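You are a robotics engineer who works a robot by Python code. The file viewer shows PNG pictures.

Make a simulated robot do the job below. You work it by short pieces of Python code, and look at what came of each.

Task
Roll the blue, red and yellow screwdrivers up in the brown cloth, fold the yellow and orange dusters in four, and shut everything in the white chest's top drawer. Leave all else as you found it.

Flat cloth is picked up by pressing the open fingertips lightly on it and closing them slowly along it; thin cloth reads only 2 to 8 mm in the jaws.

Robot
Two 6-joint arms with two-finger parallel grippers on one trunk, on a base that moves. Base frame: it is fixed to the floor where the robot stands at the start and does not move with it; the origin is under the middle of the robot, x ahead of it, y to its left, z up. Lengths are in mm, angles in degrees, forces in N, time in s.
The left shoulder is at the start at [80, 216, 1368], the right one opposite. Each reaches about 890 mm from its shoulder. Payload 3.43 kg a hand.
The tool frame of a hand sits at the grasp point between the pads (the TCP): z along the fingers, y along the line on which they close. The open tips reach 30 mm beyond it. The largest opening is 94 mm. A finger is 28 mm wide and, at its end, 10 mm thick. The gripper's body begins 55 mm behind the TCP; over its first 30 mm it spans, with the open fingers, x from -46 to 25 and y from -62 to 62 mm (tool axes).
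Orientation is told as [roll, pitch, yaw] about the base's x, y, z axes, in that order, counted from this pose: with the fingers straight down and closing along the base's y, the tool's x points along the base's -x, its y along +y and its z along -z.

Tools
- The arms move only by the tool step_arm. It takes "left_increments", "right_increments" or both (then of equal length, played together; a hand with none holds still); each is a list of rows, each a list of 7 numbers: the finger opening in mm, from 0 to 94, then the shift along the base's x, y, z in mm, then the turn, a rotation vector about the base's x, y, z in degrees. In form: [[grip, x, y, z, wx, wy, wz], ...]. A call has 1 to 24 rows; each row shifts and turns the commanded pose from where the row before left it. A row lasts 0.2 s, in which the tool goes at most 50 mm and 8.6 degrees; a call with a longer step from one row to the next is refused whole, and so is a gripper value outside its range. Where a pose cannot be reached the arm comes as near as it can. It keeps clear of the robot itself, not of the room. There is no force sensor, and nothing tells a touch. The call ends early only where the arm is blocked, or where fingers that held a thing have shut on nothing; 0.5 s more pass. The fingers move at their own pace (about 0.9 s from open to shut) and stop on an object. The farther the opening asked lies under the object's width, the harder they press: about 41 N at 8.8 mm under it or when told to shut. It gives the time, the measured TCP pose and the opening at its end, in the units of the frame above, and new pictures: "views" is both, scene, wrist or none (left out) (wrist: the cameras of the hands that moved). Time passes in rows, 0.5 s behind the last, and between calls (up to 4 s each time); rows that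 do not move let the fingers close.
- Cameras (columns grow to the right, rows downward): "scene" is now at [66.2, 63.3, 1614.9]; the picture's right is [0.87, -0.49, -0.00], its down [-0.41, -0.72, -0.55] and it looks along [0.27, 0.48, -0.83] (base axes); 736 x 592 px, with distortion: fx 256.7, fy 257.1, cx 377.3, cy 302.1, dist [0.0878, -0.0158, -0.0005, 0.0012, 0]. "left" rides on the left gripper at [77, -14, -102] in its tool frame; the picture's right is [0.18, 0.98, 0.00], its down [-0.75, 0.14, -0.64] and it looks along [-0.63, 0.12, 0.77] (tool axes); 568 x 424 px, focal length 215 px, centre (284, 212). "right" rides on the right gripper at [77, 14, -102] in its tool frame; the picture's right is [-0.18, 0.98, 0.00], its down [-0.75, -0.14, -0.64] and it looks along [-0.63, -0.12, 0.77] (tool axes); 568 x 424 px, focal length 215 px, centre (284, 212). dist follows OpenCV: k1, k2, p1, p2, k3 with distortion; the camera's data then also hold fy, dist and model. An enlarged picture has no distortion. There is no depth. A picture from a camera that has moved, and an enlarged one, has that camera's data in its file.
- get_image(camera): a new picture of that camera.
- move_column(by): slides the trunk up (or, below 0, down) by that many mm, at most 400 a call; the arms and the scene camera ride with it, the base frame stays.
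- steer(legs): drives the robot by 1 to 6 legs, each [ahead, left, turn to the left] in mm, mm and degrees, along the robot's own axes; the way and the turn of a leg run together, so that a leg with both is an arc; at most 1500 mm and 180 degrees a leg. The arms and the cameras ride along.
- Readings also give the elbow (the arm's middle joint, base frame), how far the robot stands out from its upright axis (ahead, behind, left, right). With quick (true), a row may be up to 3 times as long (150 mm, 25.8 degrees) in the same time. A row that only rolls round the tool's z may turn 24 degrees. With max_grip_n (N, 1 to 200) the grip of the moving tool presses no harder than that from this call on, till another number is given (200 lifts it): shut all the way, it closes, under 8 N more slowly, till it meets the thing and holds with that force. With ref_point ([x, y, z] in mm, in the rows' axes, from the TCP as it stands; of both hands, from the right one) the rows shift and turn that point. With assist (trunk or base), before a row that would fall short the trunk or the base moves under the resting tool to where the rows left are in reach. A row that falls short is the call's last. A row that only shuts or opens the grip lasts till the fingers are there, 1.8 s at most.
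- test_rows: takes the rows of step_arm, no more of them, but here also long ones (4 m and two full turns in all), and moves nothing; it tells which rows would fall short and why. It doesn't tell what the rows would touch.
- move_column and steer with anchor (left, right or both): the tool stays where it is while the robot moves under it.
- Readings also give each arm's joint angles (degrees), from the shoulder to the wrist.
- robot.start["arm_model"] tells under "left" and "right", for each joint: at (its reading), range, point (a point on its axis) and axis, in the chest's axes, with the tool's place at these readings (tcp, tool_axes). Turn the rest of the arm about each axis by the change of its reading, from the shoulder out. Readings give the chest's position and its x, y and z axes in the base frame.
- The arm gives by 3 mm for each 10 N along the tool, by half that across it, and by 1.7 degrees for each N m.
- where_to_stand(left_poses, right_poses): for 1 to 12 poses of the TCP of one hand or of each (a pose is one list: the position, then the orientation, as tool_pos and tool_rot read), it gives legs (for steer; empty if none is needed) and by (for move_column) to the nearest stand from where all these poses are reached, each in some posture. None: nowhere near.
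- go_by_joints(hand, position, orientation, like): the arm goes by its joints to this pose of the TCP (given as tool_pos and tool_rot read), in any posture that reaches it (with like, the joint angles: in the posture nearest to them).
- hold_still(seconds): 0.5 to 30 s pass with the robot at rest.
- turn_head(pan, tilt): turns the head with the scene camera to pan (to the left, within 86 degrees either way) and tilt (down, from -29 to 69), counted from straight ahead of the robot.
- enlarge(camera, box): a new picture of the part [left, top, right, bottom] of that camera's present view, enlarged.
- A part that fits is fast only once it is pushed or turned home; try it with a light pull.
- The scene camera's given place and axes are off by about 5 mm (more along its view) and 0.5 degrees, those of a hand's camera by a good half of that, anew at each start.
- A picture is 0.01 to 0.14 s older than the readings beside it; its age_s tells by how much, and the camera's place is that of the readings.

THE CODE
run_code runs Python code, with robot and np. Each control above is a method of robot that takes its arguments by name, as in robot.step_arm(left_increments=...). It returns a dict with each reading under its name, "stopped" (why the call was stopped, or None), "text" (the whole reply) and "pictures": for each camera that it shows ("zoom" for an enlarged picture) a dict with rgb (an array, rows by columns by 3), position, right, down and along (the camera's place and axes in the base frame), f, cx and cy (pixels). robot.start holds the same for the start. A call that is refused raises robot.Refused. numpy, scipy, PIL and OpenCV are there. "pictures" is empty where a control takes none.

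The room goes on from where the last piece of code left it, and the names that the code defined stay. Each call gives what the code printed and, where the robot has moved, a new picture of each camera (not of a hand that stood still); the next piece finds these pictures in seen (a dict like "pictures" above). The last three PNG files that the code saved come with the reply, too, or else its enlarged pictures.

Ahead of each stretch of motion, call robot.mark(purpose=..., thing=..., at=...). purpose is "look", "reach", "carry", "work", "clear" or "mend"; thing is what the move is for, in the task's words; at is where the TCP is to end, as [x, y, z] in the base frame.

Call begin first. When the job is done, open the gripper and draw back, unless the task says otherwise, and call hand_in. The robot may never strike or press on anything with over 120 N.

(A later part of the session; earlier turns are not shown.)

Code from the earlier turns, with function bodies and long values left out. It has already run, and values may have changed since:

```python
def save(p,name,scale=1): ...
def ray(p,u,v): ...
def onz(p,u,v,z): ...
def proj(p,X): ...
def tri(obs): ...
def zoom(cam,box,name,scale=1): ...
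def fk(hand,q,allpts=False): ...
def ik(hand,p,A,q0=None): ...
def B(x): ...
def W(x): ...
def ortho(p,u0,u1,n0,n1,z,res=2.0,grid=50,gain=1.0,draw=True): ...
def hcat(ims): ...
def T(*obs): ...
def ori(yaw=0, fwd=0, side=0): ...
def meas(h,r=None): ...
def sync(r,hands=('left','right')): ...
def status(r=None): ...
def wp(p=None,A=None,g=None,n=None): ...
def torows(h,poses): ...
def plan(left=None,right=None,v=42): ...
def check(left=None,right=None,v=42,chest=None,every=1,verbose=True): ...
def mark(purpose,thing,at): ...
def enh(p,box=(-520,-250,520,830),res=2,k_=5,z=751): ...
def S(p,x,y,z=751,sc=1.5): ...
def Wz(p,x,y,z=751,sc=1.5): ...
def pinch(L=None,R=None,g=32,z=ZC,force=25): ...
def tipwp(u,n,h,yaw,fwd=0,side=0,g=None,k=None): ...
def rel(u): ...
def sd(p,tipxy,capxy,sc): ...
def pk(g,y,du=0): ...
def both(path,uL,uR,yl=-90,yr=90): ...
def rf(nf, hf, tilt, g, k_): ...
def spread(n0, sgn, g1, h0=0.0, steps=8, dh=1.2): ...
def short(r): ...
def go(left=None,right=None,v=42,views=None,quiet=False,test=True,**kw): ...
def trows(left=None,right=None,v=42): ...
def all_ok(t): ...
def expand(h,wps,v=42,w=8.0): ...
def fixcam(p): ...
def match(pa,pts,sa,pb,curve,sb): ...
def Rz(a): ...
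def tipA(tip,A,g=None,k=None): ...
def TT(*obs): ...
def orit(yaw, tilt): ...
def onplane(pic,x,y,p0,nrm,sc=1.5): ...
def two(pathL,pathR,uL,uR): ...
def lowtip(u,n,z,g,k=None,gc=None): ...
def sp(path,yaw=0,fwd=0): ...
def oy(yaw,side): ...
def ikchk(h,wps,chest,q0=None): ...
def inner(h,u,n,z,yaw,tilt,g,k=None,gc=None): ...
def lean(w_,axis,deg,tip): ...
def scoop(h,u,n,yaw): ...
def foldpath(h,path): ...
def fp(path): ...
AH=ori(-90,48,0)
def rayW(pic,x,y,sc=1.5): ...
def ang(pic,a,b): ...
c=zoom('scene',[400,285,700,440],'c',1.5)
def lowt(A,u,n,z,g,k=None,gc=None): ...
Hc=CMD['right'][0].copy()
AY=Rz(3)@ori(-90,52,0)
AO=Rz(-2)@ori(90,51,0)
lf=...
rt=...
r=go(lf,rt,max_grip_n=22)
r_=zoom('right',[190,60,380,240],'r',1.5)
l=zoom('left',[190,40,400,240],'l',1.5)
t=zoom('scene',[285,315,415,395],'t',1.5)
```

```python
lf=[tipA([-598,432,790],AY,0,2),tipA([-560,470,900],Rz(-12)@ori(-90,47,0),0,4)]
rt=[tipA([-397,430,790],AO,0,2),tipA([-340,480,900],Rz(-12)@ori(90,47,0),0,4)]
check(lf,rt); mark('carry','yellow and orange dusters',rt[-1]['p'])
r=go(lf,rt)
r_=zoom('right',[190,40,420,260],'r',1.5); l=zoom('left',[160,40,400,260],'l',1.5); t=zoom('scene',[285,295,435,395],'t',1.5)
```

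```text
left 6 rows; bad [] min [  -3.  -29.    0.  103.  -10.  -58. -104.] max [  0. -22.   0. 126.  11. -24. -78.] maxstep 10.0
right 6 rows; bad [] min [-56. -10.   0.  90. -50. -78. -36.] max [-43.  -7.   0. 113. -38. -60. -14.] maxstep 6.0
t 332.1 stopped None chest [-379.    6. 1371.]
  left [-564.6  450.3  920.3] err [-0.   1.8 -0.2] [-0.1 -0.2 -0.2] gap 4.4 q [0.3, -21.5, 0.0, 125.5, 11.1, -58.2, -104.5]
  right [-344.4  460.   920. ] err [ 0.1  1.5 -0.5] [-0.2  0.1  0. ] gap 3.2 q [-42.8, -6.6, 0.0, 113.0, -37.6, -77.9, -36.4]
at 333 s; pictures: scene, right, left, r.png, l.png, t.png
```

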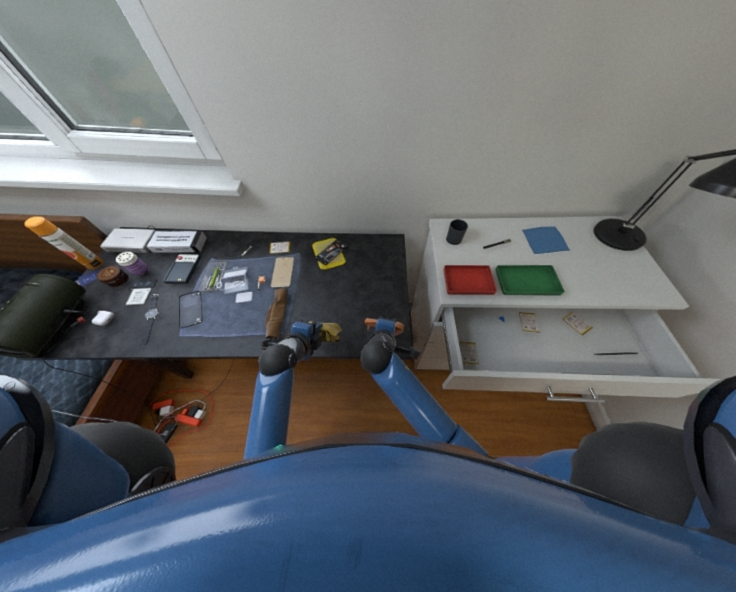

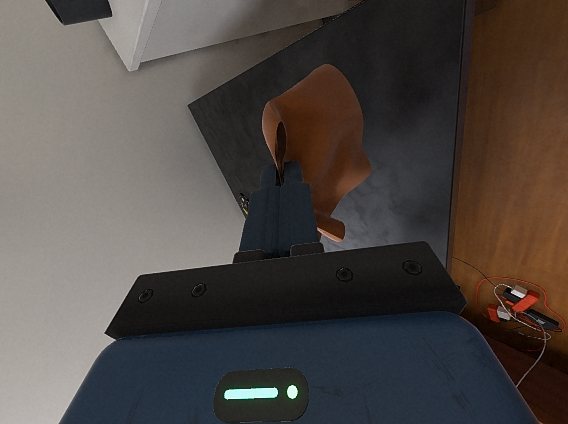

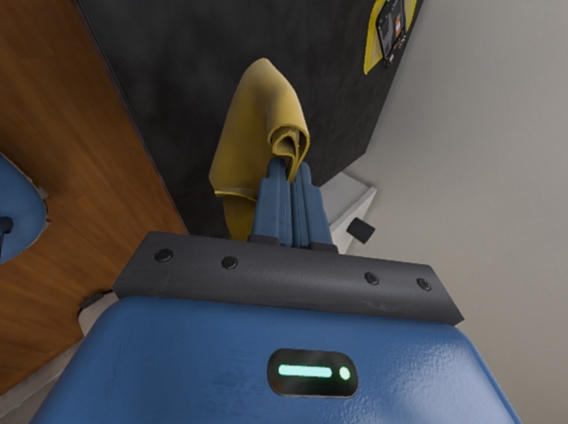

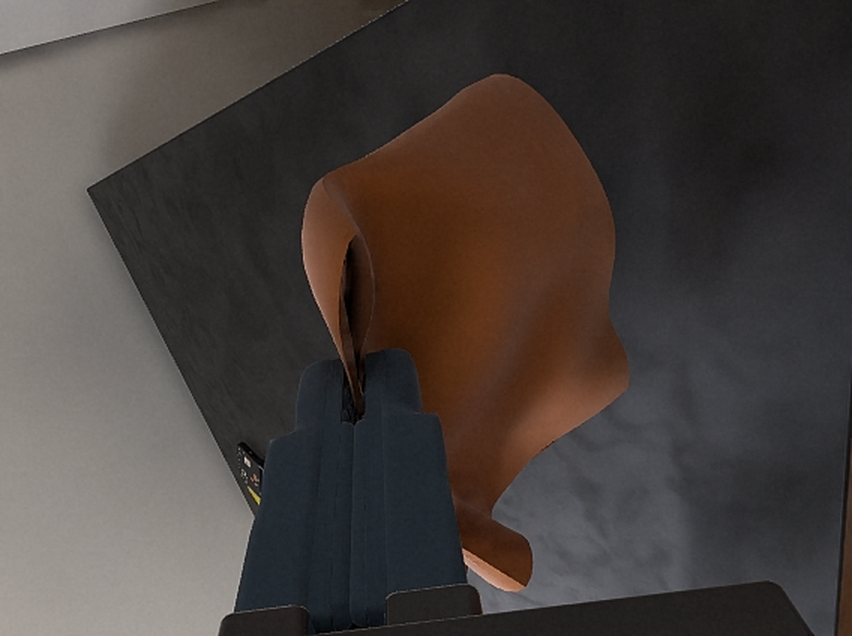

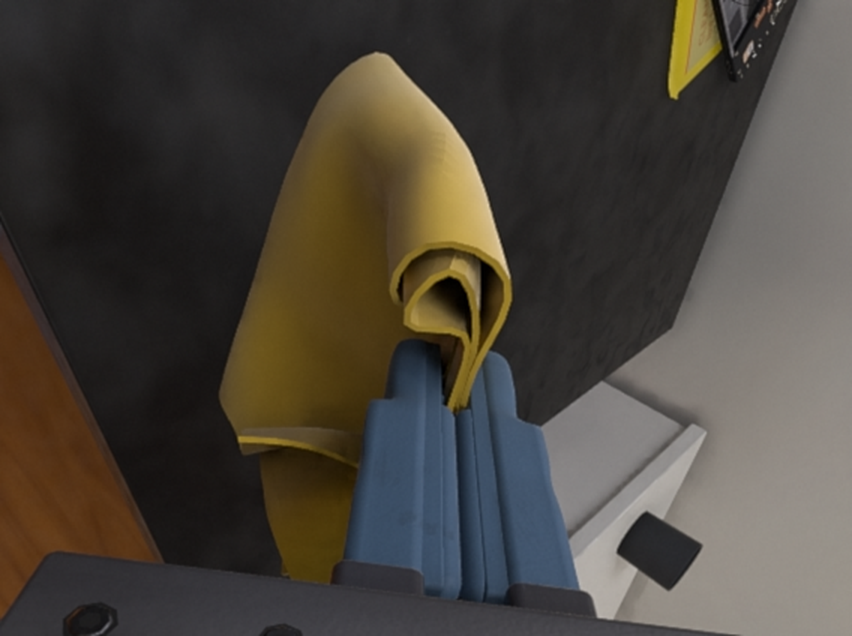

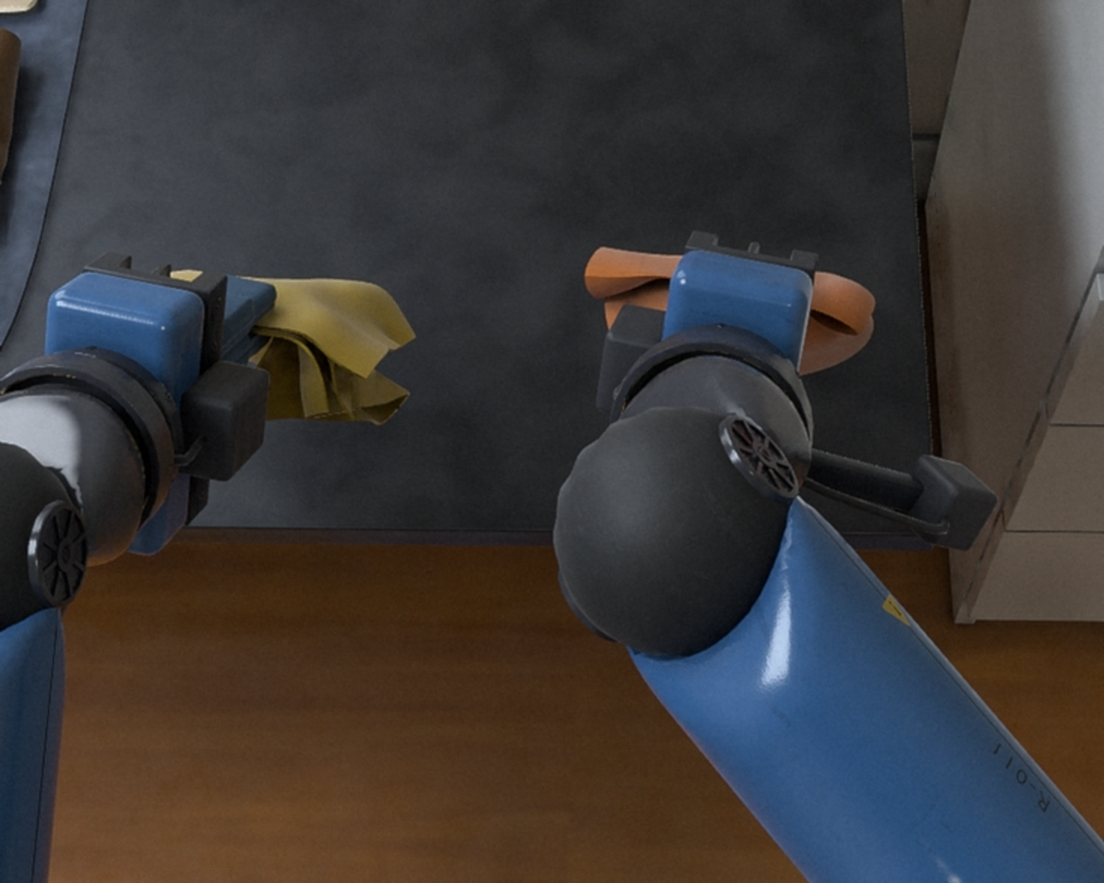

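```python
lf=[tipA([-400,480,955],Rz(-35)@ori(-90,42,0),0,9)]
rt=[tipA([-200,490,955],Rz(-30)@ori(90,40,0),0,4),tipA([95,445,955],Rz(-62)@ori(90,40,0),0,7)]
check(lf,rt); t_=trows(lf,rt)
ch=[-150,45,1325]
ikchk('right',[tipwp(345,478,60,0,0,15),tipwp(300,478,-10,0,0,35),tipwp(285,478,-42,0,0,48),tipwp(255,478,-35,0,0,45)],ch)
ikchk('left',[tipwp(200,465,60,-180,0,20),tipwp(160,465,-10,-180,0,35),tipwp(137,465,-42,-180,0,46),tipwp(105,465,-35,-180,0,42)],ch)
ikchk('left',[tipwp(-763,585,3,-6,10,0),tipwp(-763,585,100,-6,12,0),tipwp(50,480,100,0,10,0),tipwp(50,480,-55,0,10,0)],ch)
```

```text
left 11 rows; bad [] min [ -22.  -21.    0.  126.    9.  -78. -103.] max [  -3.   -7.    0.  128.   10.  -60. -102.] maxstep 3.0
right 11 rows; bad [] min [-38.  -9.   0. 117. -36. -93. -57.] max [ 24.  -3.   0. 129. -24. -82. -39.] maxstep 7.0
11 every row is in reach
right [337. 478. 839.] e 0.0 [  32.   10.    0.   98.  -13. -100.  -35.]
right [283. 478. 765.] e 0.0 [ 16.   2.   0.  89. -34. -82. -14.]
right [263. 478. 728.] e 0.0 [  7.   2.   0.  76. -49. -77.   4.]
right [234. 478. 736.] e 0.0 [  4.   1.   0.  81. -46. -81.   3.]
left [190. 465. 838.] e 0.0 [ -55.   44.    0.   41.   12.  -70. -128.]
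left [143. 465. 765.] e 0.0 [ -49.   30.    0.   48.   28.  -54. -143.]
left [115. 465. 729.] e 0.0 [ -45.   26.    0.   44.   47.  -45. -163.]
left [ 85. 465. 737.] e 0.0 [ -43.   21.    0.   56.   39.  -52. -155.]
left [-763.  580.  783.] e 0.0 [ 43.  43.   0.  35.   7. -71. -51.]
left [-763.  579.  879.] e 0.0 [ 44.  38.   0.  61.   8. -91. -49.]
left [ 50. 475. 880.] e 0.0 [ -53.   29.    0.   78.   -8. -101.   51.]
left [ 50. 475. 725.] e 0.0 [-53.  32.   0.  45.  -8. -71.  55.]
at 333 s; pictures: scene
```

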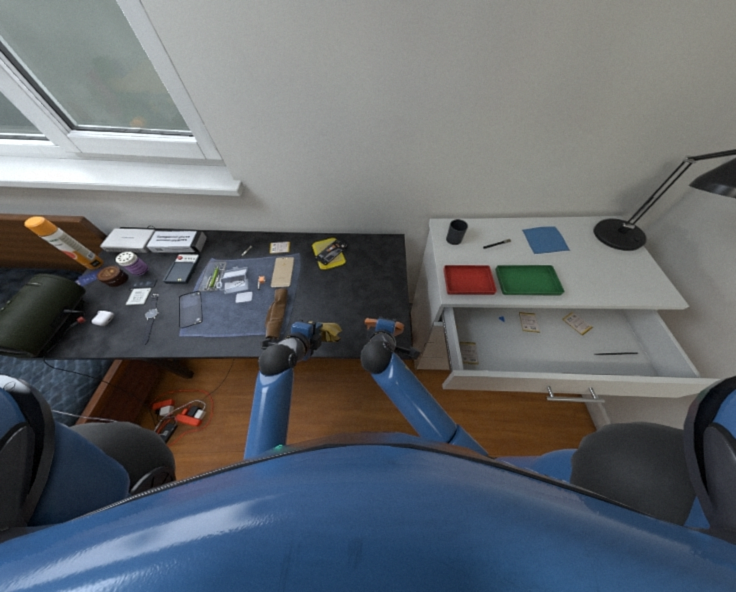

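```python
lf=[tipA([-420,458,958],Rz(-35)@ori(-90,42,0),0,9)]
mark('carry','yellow and orange dusters',[310,475,935])
r=go(lf,rt,max_grip_n=11)
r=robot.steer(legs=[[39,-229,0]]); print(r['stopped']); sync(r)
r=robot.move_column(by=-46); sync(r); status()
c2=zoom('scene',[355,275,675,435],'c',1.5); r_=zoom('right',[100,20,468,300],'r',1.5)
```

```text
t 336.0 stopped None chest [-379.    6. 1371.]
  left [-431.1  443.7  979. ] err [ 0.4  2.1 -1.3] [ 0.   0.  -0.2] gap 4.6 q [-19.2, -11.3, 0.0, 130.6, 11.0, -78.7, -104.4]
  right [ 78.2 436.5 977.5] err [ 0.2  0.5 -0.5] [-0.3  0.3  0.1] gap 3.4 q [23.9, -2.4, 0.0, 122.7, -23.4, -87.6, -57.7]
None
t 339.4 stopped None chest [-156.   45. 1324.]
  left [-208.   483.   933.3] err [0. 0. 0.] [0. 0. 0.] gap 4.6 q [-19.2, -11.2, 0.0, 130.6, 11.0, -78.7, -104.3]
  right [301.  475.9 931.8] err [0. 0. 0.] [0. 0. 0.] gap 3.4 q [23.9, -2.3, 0.0, 122.7, -23.3, -87.5, -57.8]
at 340 s; pictures: scene, right, left, c.png, r.png
```

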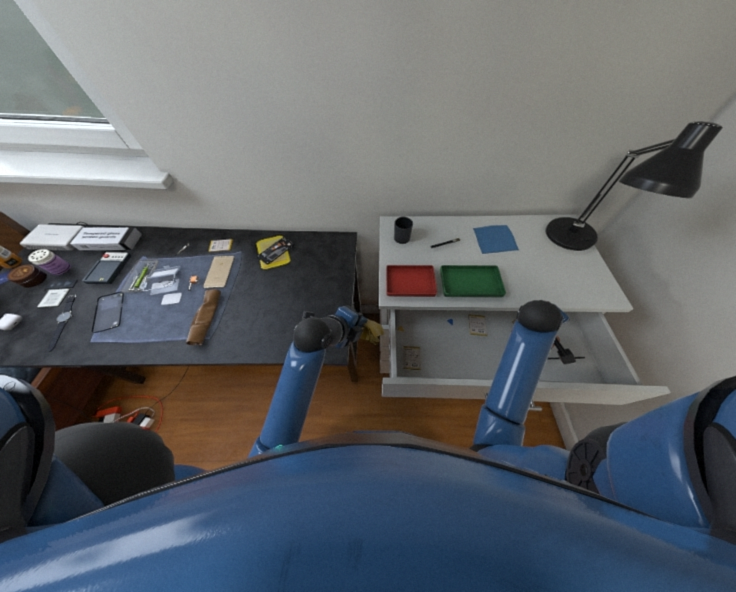

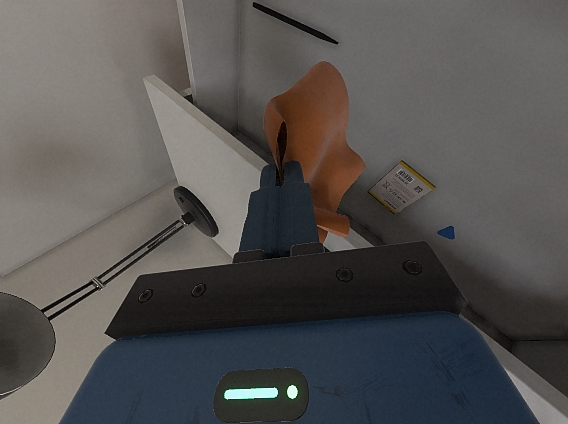

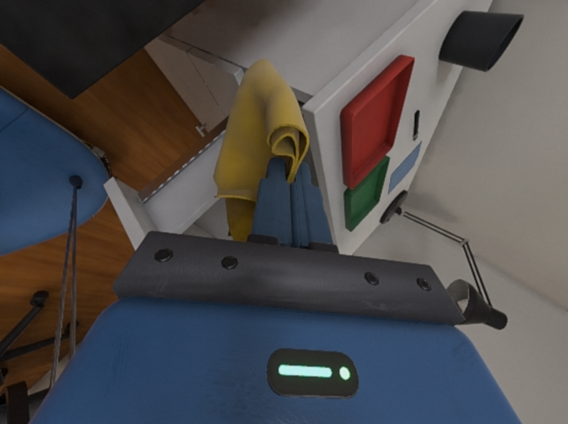

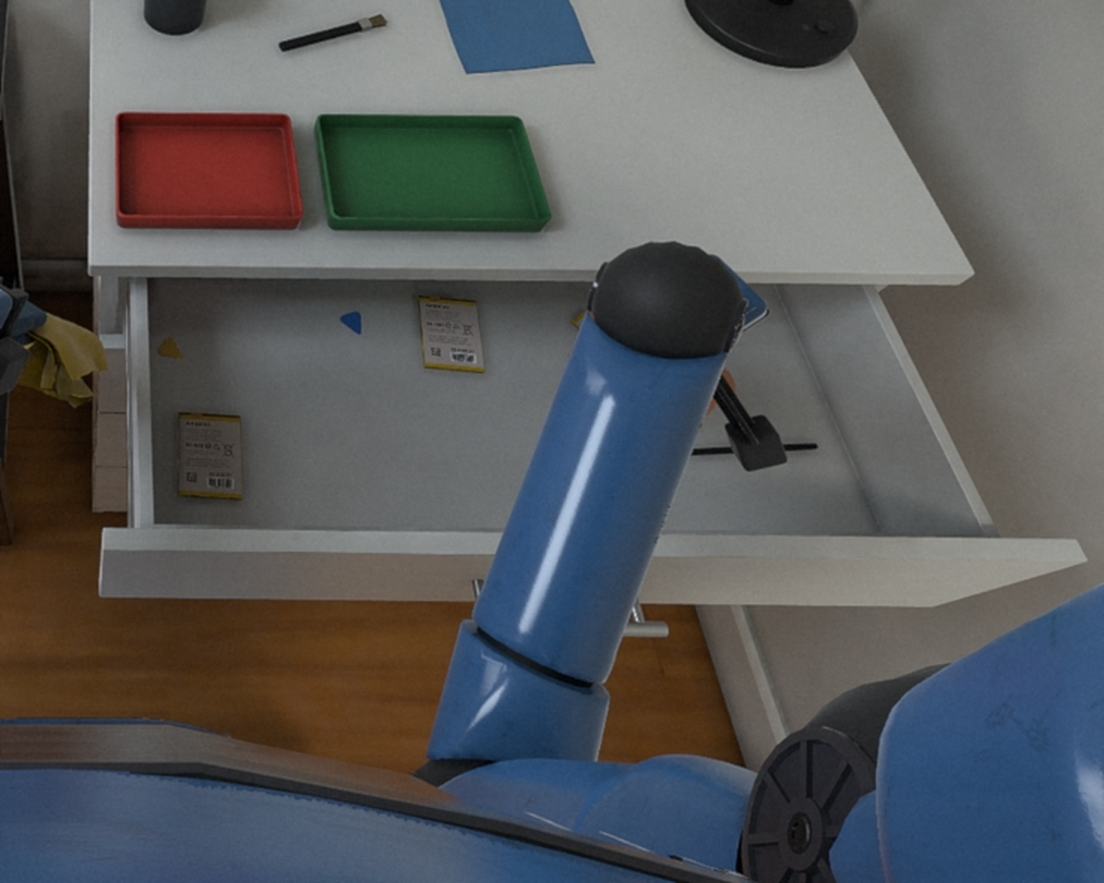

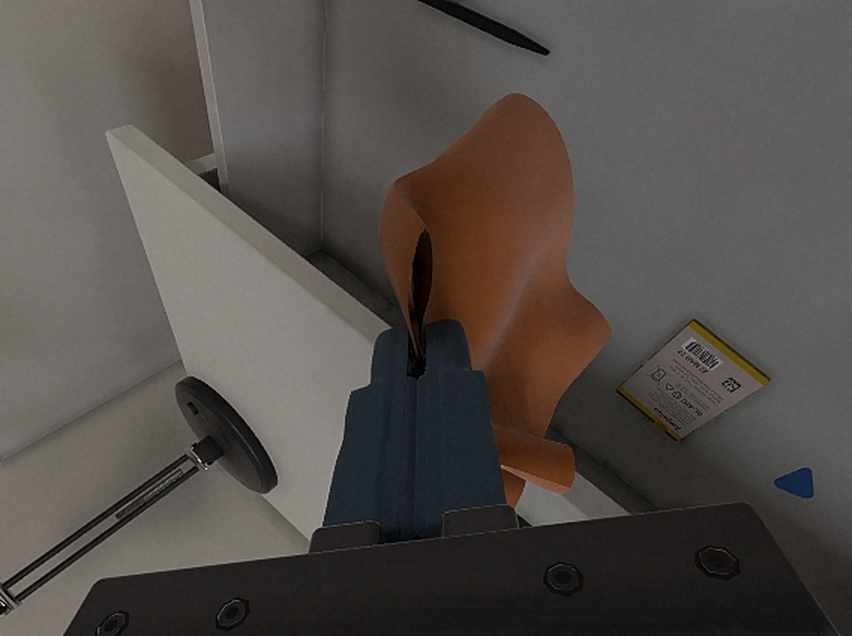

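```python
print('bat near-right',TT((c2,484,373),(r_,693,319)),TT((c,560,358),(r_,693,319)))
print('bat near-left',TT((c2,424,368),(r_,770,379)),TT((c,497,355),(r_,770,379)))
print('stick tip',TT((c,758,445),(r_,550,53)))
print('pick',TT((c2,351,322),(r_,798,483)),TT((c,413,306),(r_,798,483)))
print('two scene views',TT((c,560,358),(c2,484,373)),TT((c,322,491),(c2,243,499)),TT((c,914,437),(c2,816,446)))
print('front panel top',TT((c,222,528),(c2,103,528)),[S(c2,x,y,822).round(0) for x,y in [(103,528),(800,537)]],'slab',S(c2,90,266,850).round(0),S(c2,973,272,850).round(0))
print('slab corner hand',TT((c2,973,272),(r_,106,132)))
print('left wall',TT((c,262,520),(c2,153,526)))
```

```text
bat near-right (array([253.7, 563.2, 674.1]), [2.4, 2.4]) (array([254.1, 562.6, 676.9]), [1.4, 1.4])
bat near-left (array([192.6, 567.9, 675.3]), [2.3, 2.3]) (array([193.3, 566.2, 677.8]), [2.4, 2.4])
stick tip (array([422.8, 480.7, 661.1]), [0.8, 0.8])
pick (array([125.2, 620.2, 676.4]), [2.3, 2.3]) (array([125.4, 619.9, 676.6]), [2.5, 2.5])
two scene views (array([248.6, 557.3, 683.4]), [0.9, 0.9]) (array([ -5.1, 429.5, 673.4]), [0.7, 0.7]) (array([558.1, 482.4, 677.7]), [0.0, 0.0])
front panel top (array([-141.3,  361.4,  808.4]), [0.8, 0.8]) [array([-138.,  360.,  822.]), array([404., 356., 822.])] slab [-148.  583.  850.] [626. 580. 850.]
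slab corner hand (array([625.2, 577.9, 847.9]), [1.5, 1.5])
left wall (array([-99. , 374.4, 776.3]), [1.1, 1.1])
at 340 s; pictures: none, as the robot has not moved
```

```python
FZ=673
rt=[tipA([345,481,865],Rz(-80)@ori(90,28,0),0,3),tipA([376,480,797],Rz(-90)@ori(90,16,0),0,3)]
print(rt[-1]['A'].round(2)); check(right=rt); mark('carry','orange duster',[248,478,709])
r=go(right=rt)
r_=zoom('right',[170,20,430,260],'r',1.5); t=zoom('scene',[470,290,610,400],'t',1.5)
```

```text
[[ 0.  -1.   0.3]
 [-1.   0.   0. ]
 [-0.  -0.3 -1. ]]
right 6 rows; bad [] min [ 25.   1.   0.  91. -23. -97. -53.] max [ 36.  13.   0. 118. -13. -91. -38.] maxstep 7.0
t 342.4 stopped None chest [-156.   45. 1324.]
  left [-208.2  482.8  932.7] err [-0.1 -0.2 -0.6] [-0.1  0.1 -0. ] gap 4.6 q [-19.2, -11.2, 0.0, 130.6, 11.0, -78.7, -104.4]
  right [366.1 480.8 825.3] err [-1.6  0.8 -0.5] [0.1 0.1 0.2] gap 3.4 q [35.5, 13.0, 0.0, 91.4, -12.9, -94.8, -37.6]
at 343 s; pictures: scene, right, r.png, t.png
```

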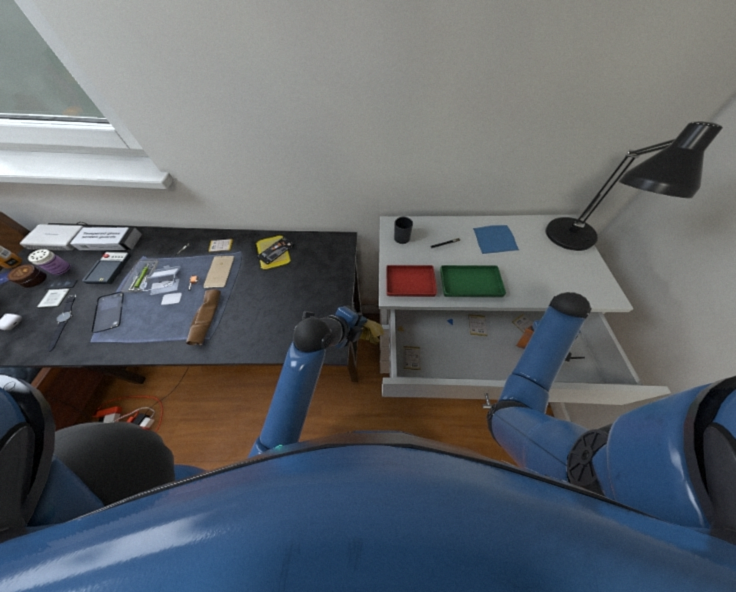

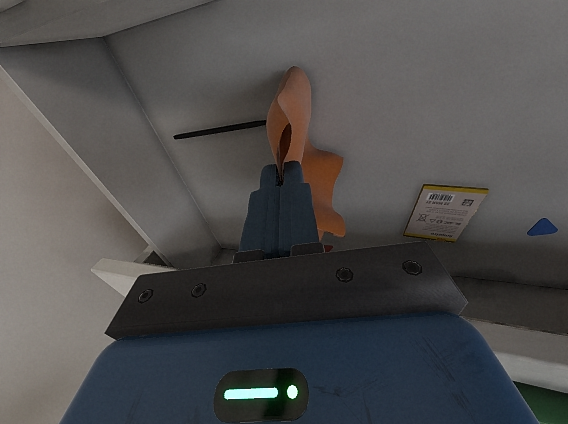

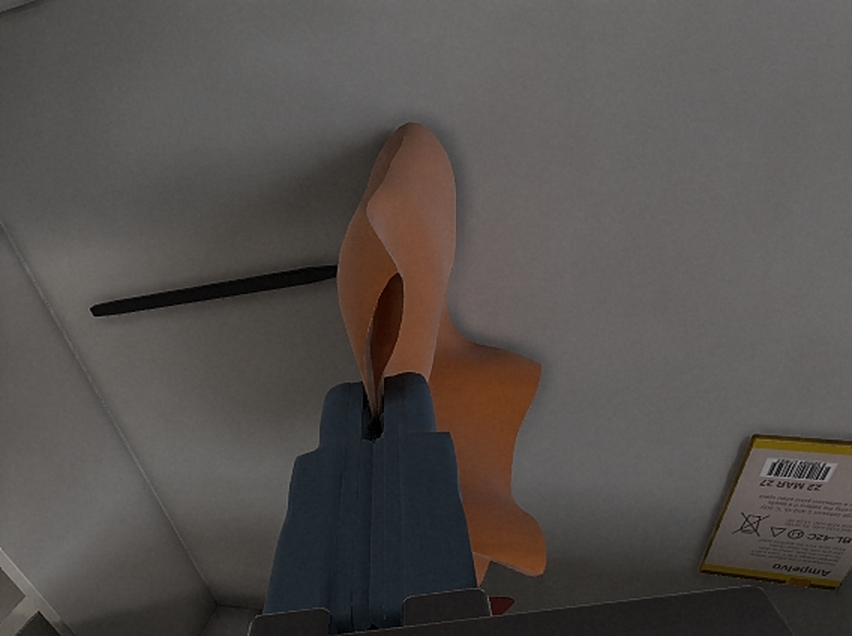

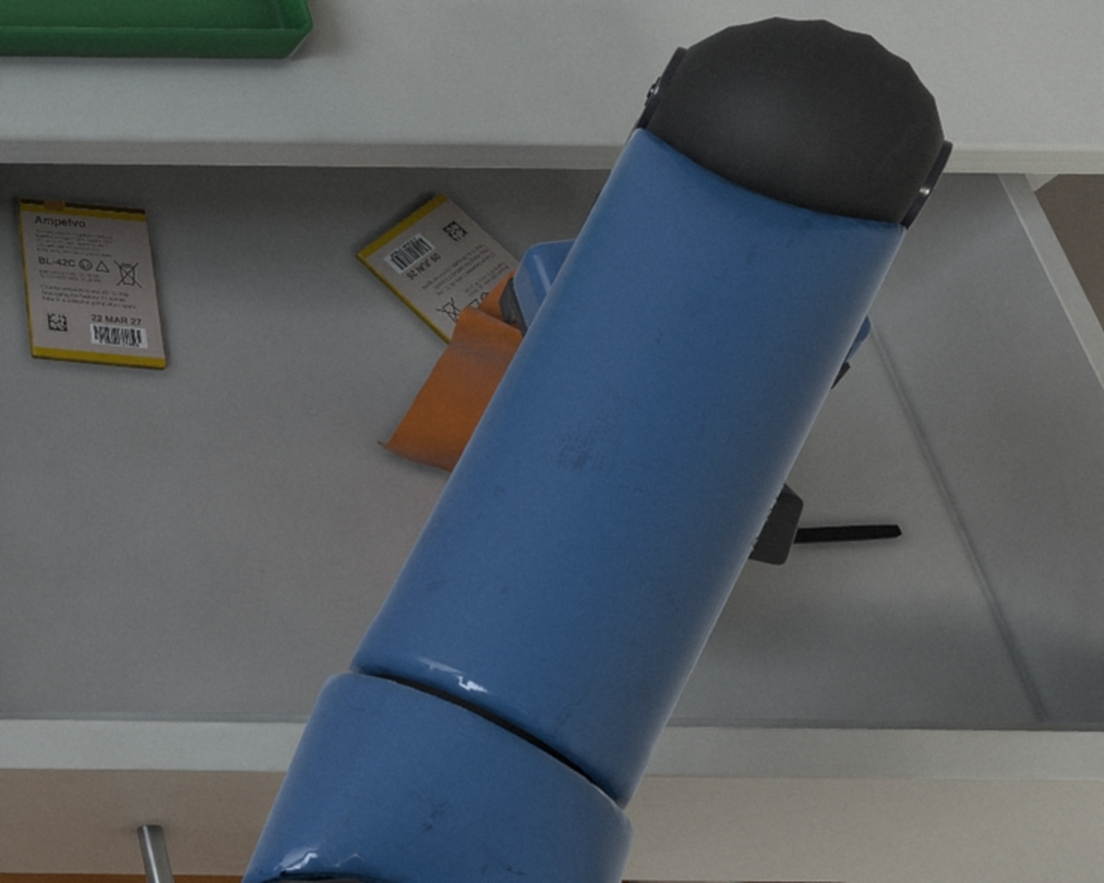

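```python
print('bottom corner',TT((t,380,443),(r_,542,364)),'top corner',TT((t,465,308),(r_,543,574)))
print('near bottom',[Wz(r_,410,122,z).round(0) for z in (680,690,700)])
z2=zoom('right',[270,120,380,260],'r2',1); save((255*(z2['rgb']/255.)**0.65).astype(np.uint8),'r2.png',2)
z3=zoom('scene',[505,310,555,360],'t2',1); save((255*(z3['rgb']/255.)**0.65).astype(np.uint8),'t2.png',1.5)
```

```text
bottom corner (array([341.4, 525.2, 678.4]), [2.3, 2.3]) top corner (array([331.4, 537.2, 792.1]), [3.5, 3.5])
near bottom [array([387., 429., 680.]), array([385., 428., 690.]), array([382., 427., 700.])]
at 343 s; pictures: r2.png, t2.png
```

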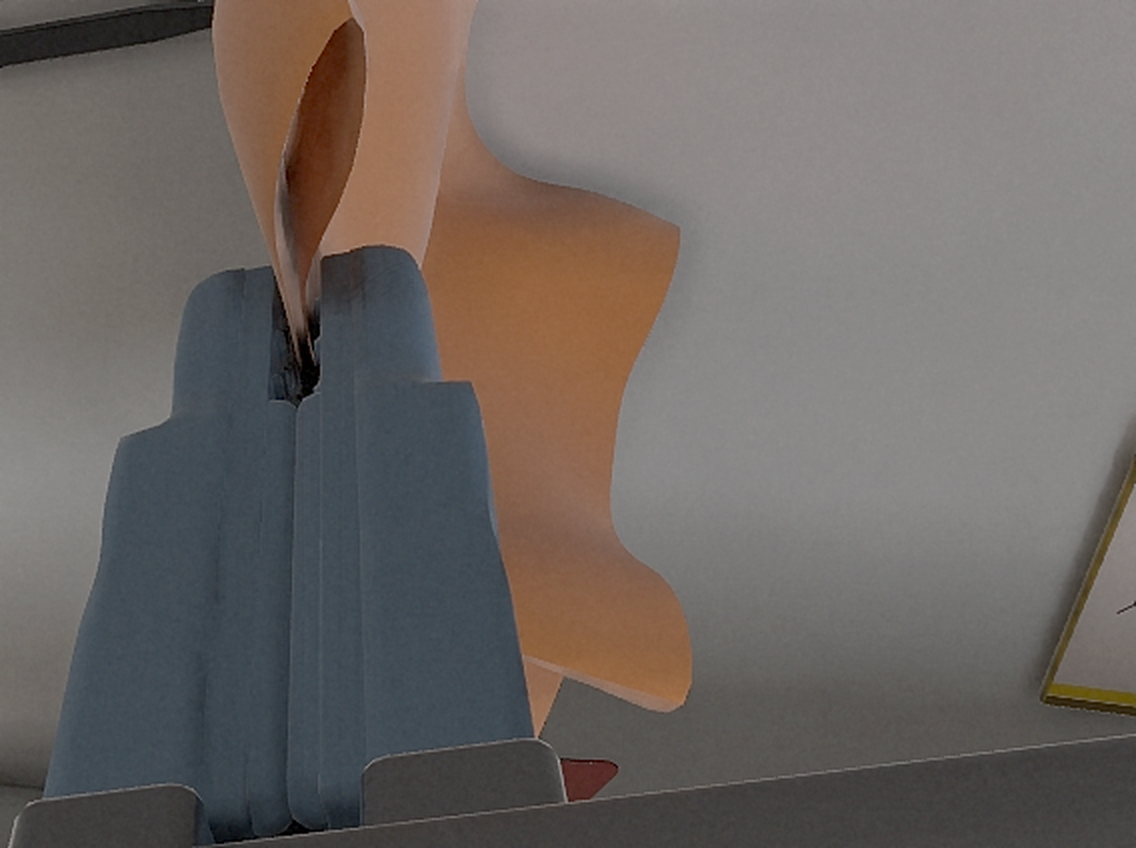

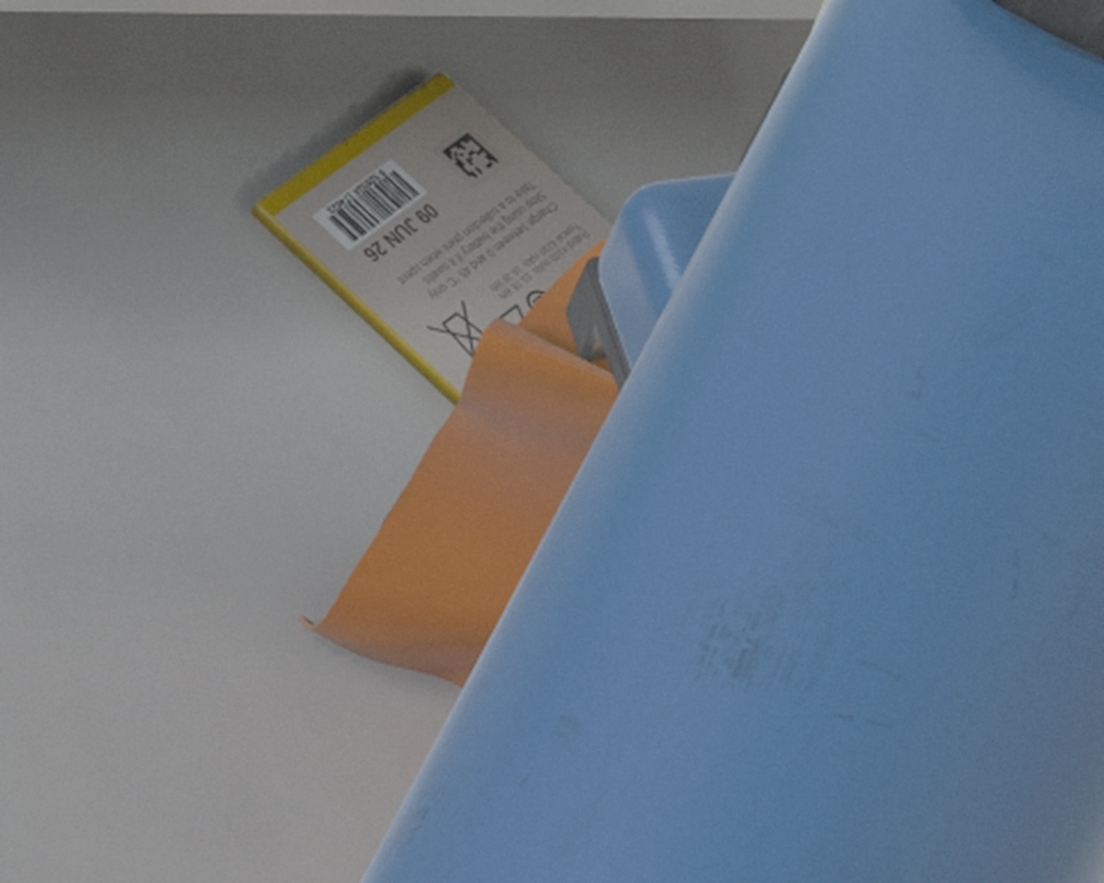

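```python
def oo(yaw,tilt): return Rz(yaw)@ori(0,0,tilt)
rt=[tipA([384,498,806],oo(-26,10),0,4),tipA([366,495,786],oo(-26,14),0,1),tipA([345,488,772],oo(-24,20),0,2),tipA([318,480,748],oo(-18,28),0,2)]
check(right=rt); mark('carry','orange duster',[248,478,709])
r=go(right=rt)
r_=zoom('right',[170,20,430,260],'r',1.5); t=zoom('scene',[470,290,610,400],'t',1.5)
```

```text
right 9 rows; bad [] min [  22.   10.    0.   82.  -28. -101.  -31.] max [ 37.  21.   0.  89. -10. -91.  -5.] maxstep 6.0
t 344.8 stopped None chest [-156.   45. 1324.]
  left [-208.3  482.7  932.8] err [-0.3 -0.3 -0.5] [-0.1  0.1 -0. ] gap 4.6 q [-19.2, -11.2, 0.0, 130.6, 11.0, -78.7, -104.4]
  right [302.7 484.8 773.9] err [-1.9  0.4 -0.6] [-0.1 -0.2  0.2] gap 3.4 q [21.5, 9.7, 0.0, 83.5, -28.1, -91.2, -4.7]
at 345 s; pictures: scene, right, r.png, t.png
```

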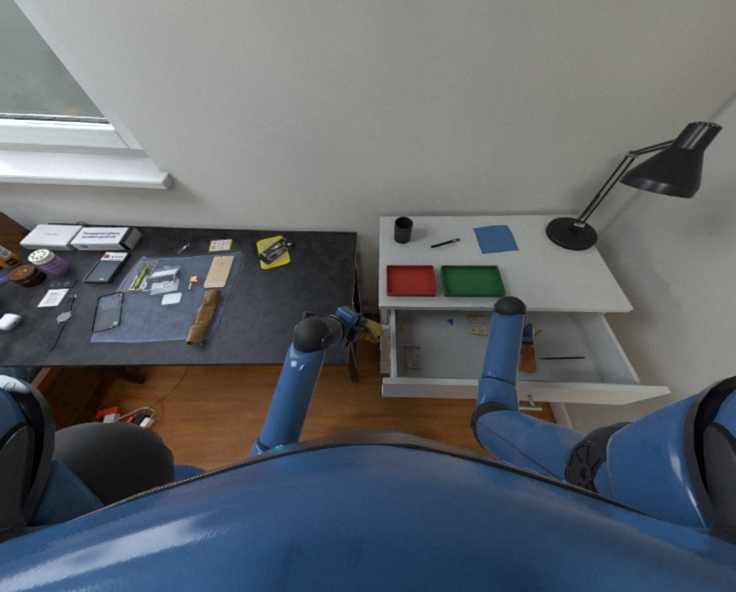

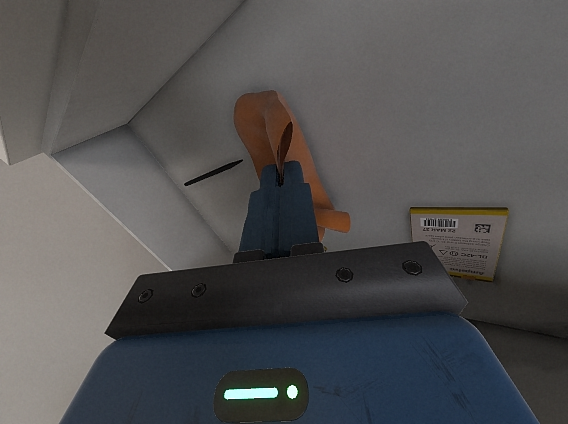

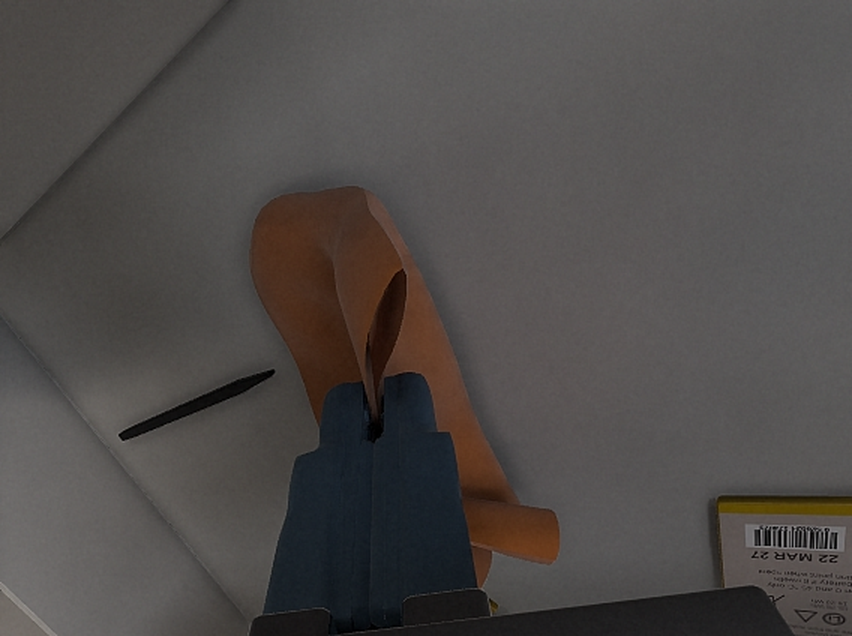

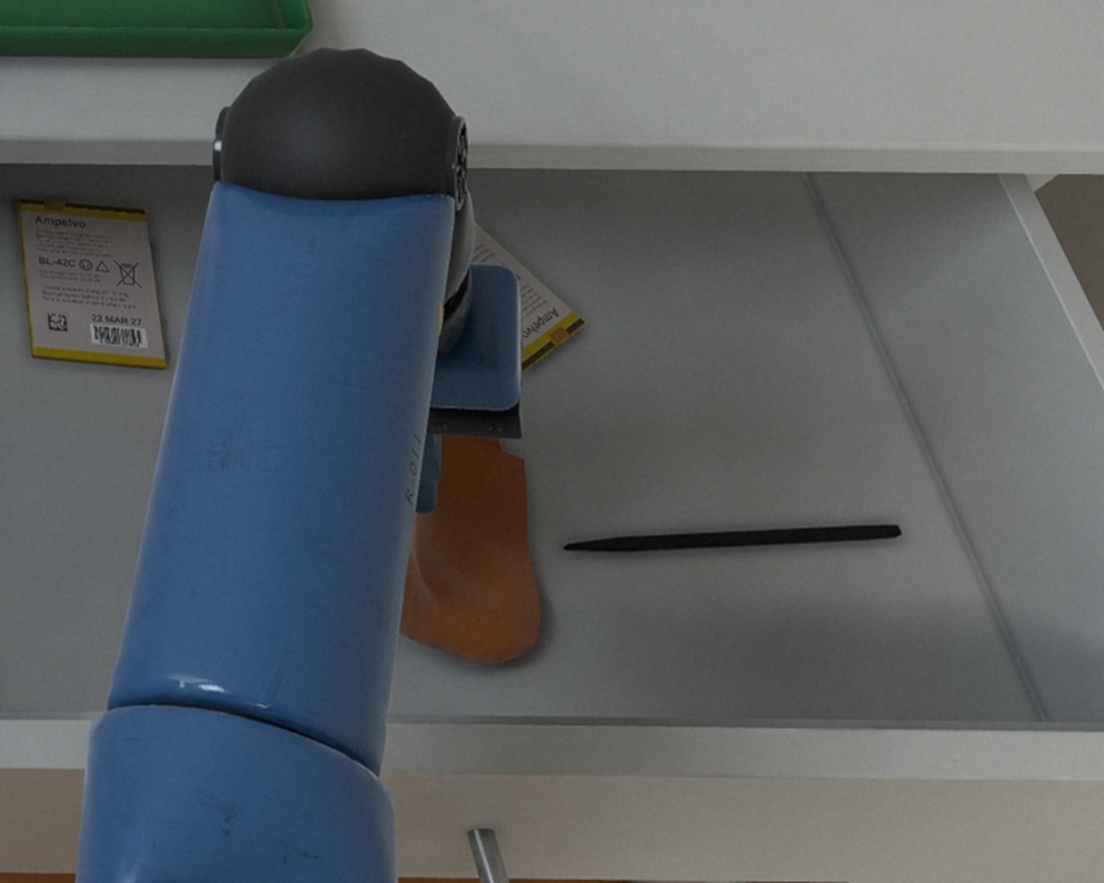

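```python
z2=zoom('right',[270,130,370,260],'r2',1); save((255*(z2['rgb']/255.)**0.55).astype(np.uint8),'r2.png',2)
z3=zoom('scene',[510,330,560,380],'t2',1); save((255*(z3['rgb']/255.)**0.6).astype(np.uint8),'t2.png',1.5)
pl=robot.get_image(camera='left')['pictures']['left']; save(pl,'l.png',1.5)
print([S(t,x,y,676).round(0) for x,y in [(525,458),(500,448),(540,620),(490,662)]])
print([Wz(r_,x,y,676).round(0) for x,y in [(400,235),(470,410),(520,500),(490,570)]])
```

```text
[array([409., 519., 676.]), array([400., 524., 676.]), array([393., 444., 676.]), array([366., 426., 676.])]
[array([334., 448., 676.]), array([336., 517., 676.]), array([331., 563., 676.]), array([362., 605., 676.])]
at 345 s; pictures: r2.png, t2.png, l.png
```

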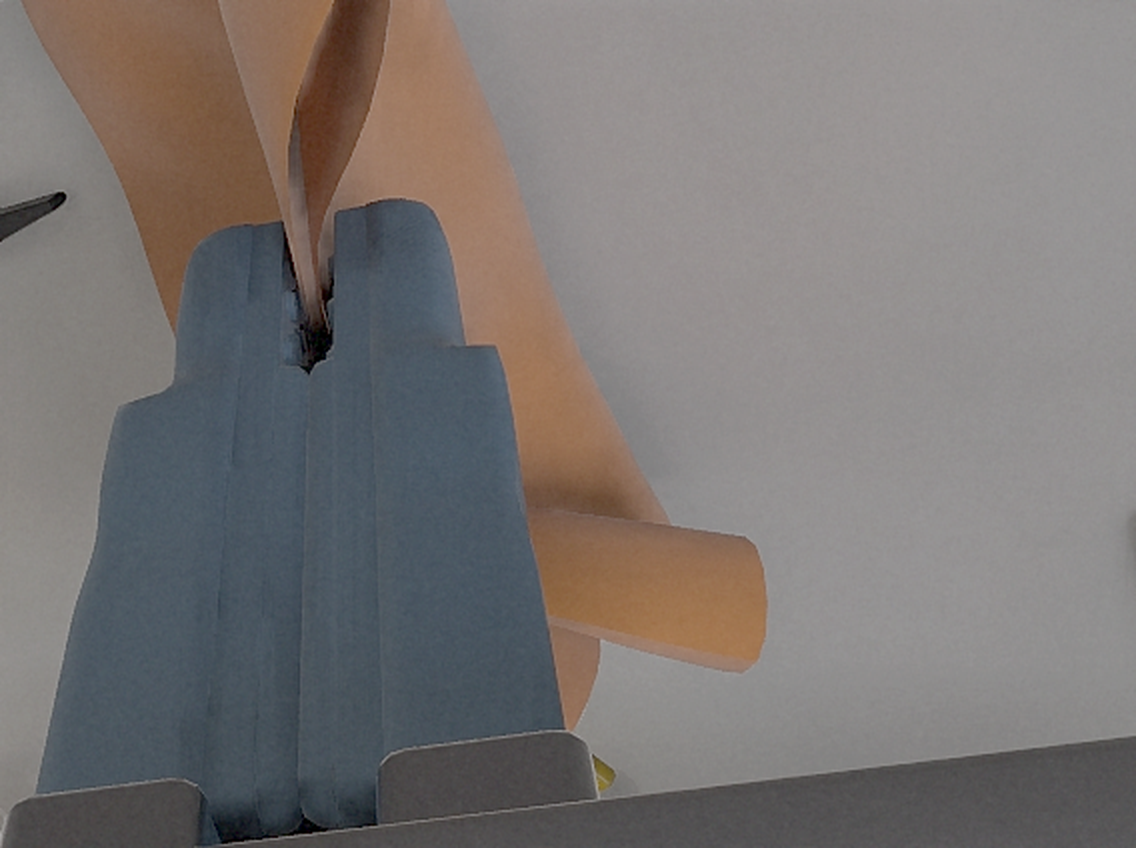

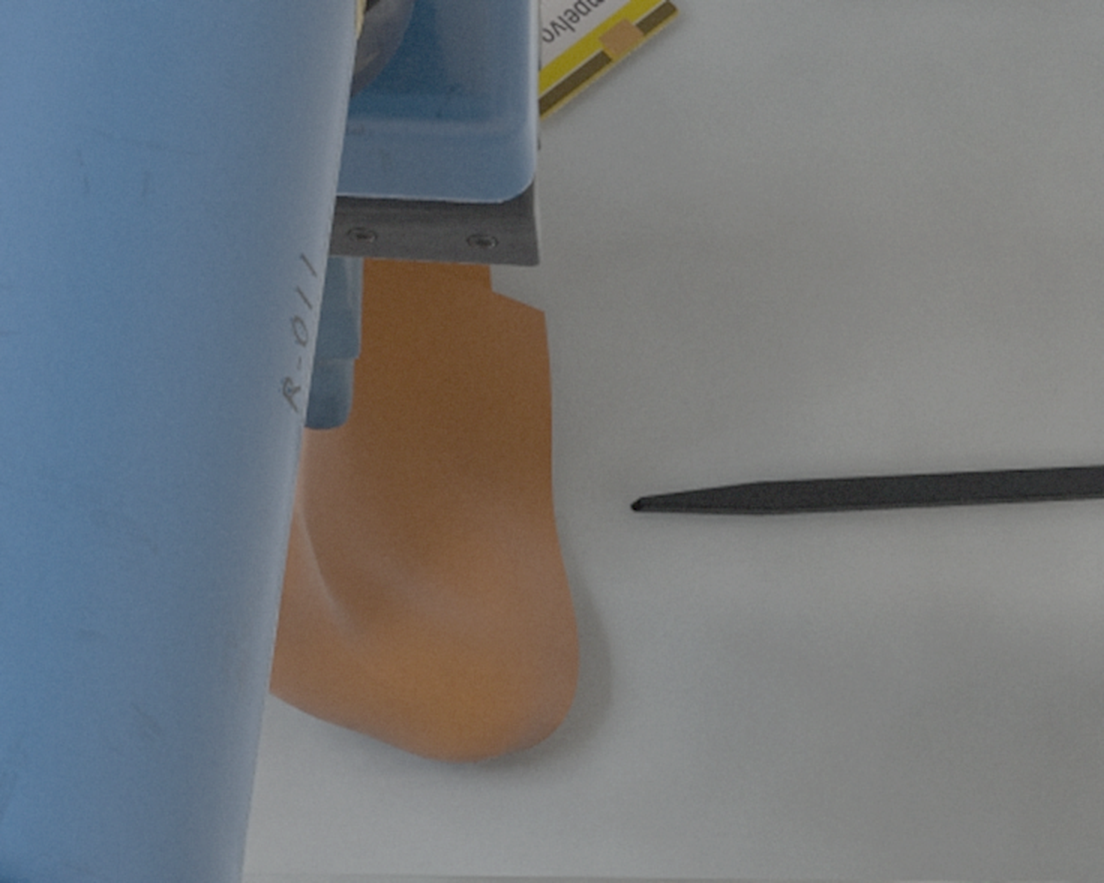

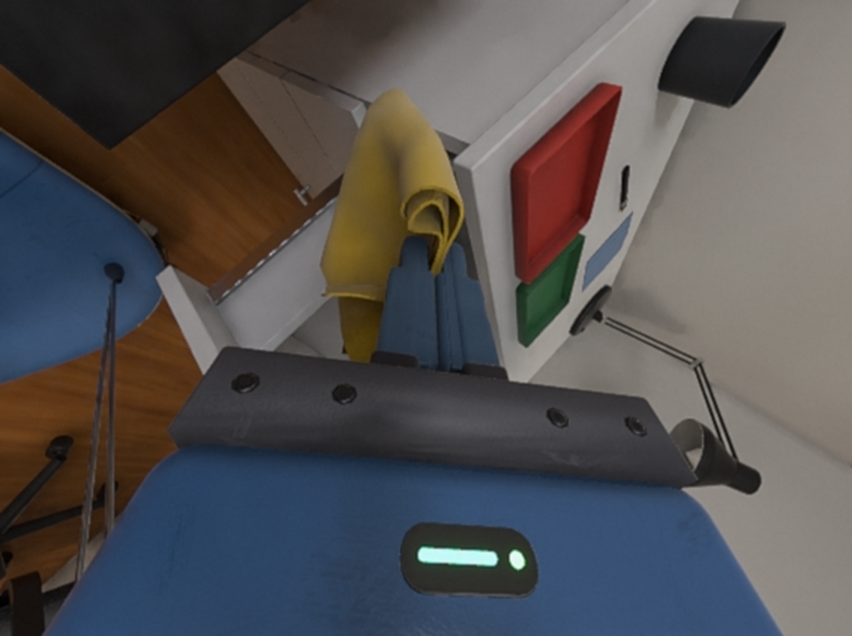

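```python
rt=[tipA([286,484,727],oo(-11,34),0,2),tipA([258,487,714],oo(-4,39),0,2),tipA([260,480,700],oo(-2,41),0,1),tipA([264,473,688],oo(0,43),0,2)]
check(right=rt); mark('carry','orange duster',rt[-1]['p'])
r=go(right=rt)
r_=zoom('right',[150,20,430,260],'r',1.5); t=zoom('scene',[450,290,590,400],'t',1.5)
```

```text
right 7 rows; bad [] min [  8.   2.   0.  76. -44. -89.  -3.] max [ 18.   8.   0.  83. -31. -76.   3.] maxstep 4.0
t 346.6 stopped None chest [-157.   45. 1325.]
  left [-209.2  482.6  932.6] err [-1.2 -0.4 -0.7] [-0.1 -0.  -0. ] gap 4.6 q [-19.2, -11.3, 0.0, 130.5, 11.0, -78.6, -104.4]
  right [240.8 475.7 713.5] err [-2.7  2.7  3.6] [0.3 0.  0.2] gap 3.6 q [7.2, 1.7, 0.0, 76.6, -44.0, -76.5, 3.0]
at 347 s; pictures: scene, right, r.png, t.png
```

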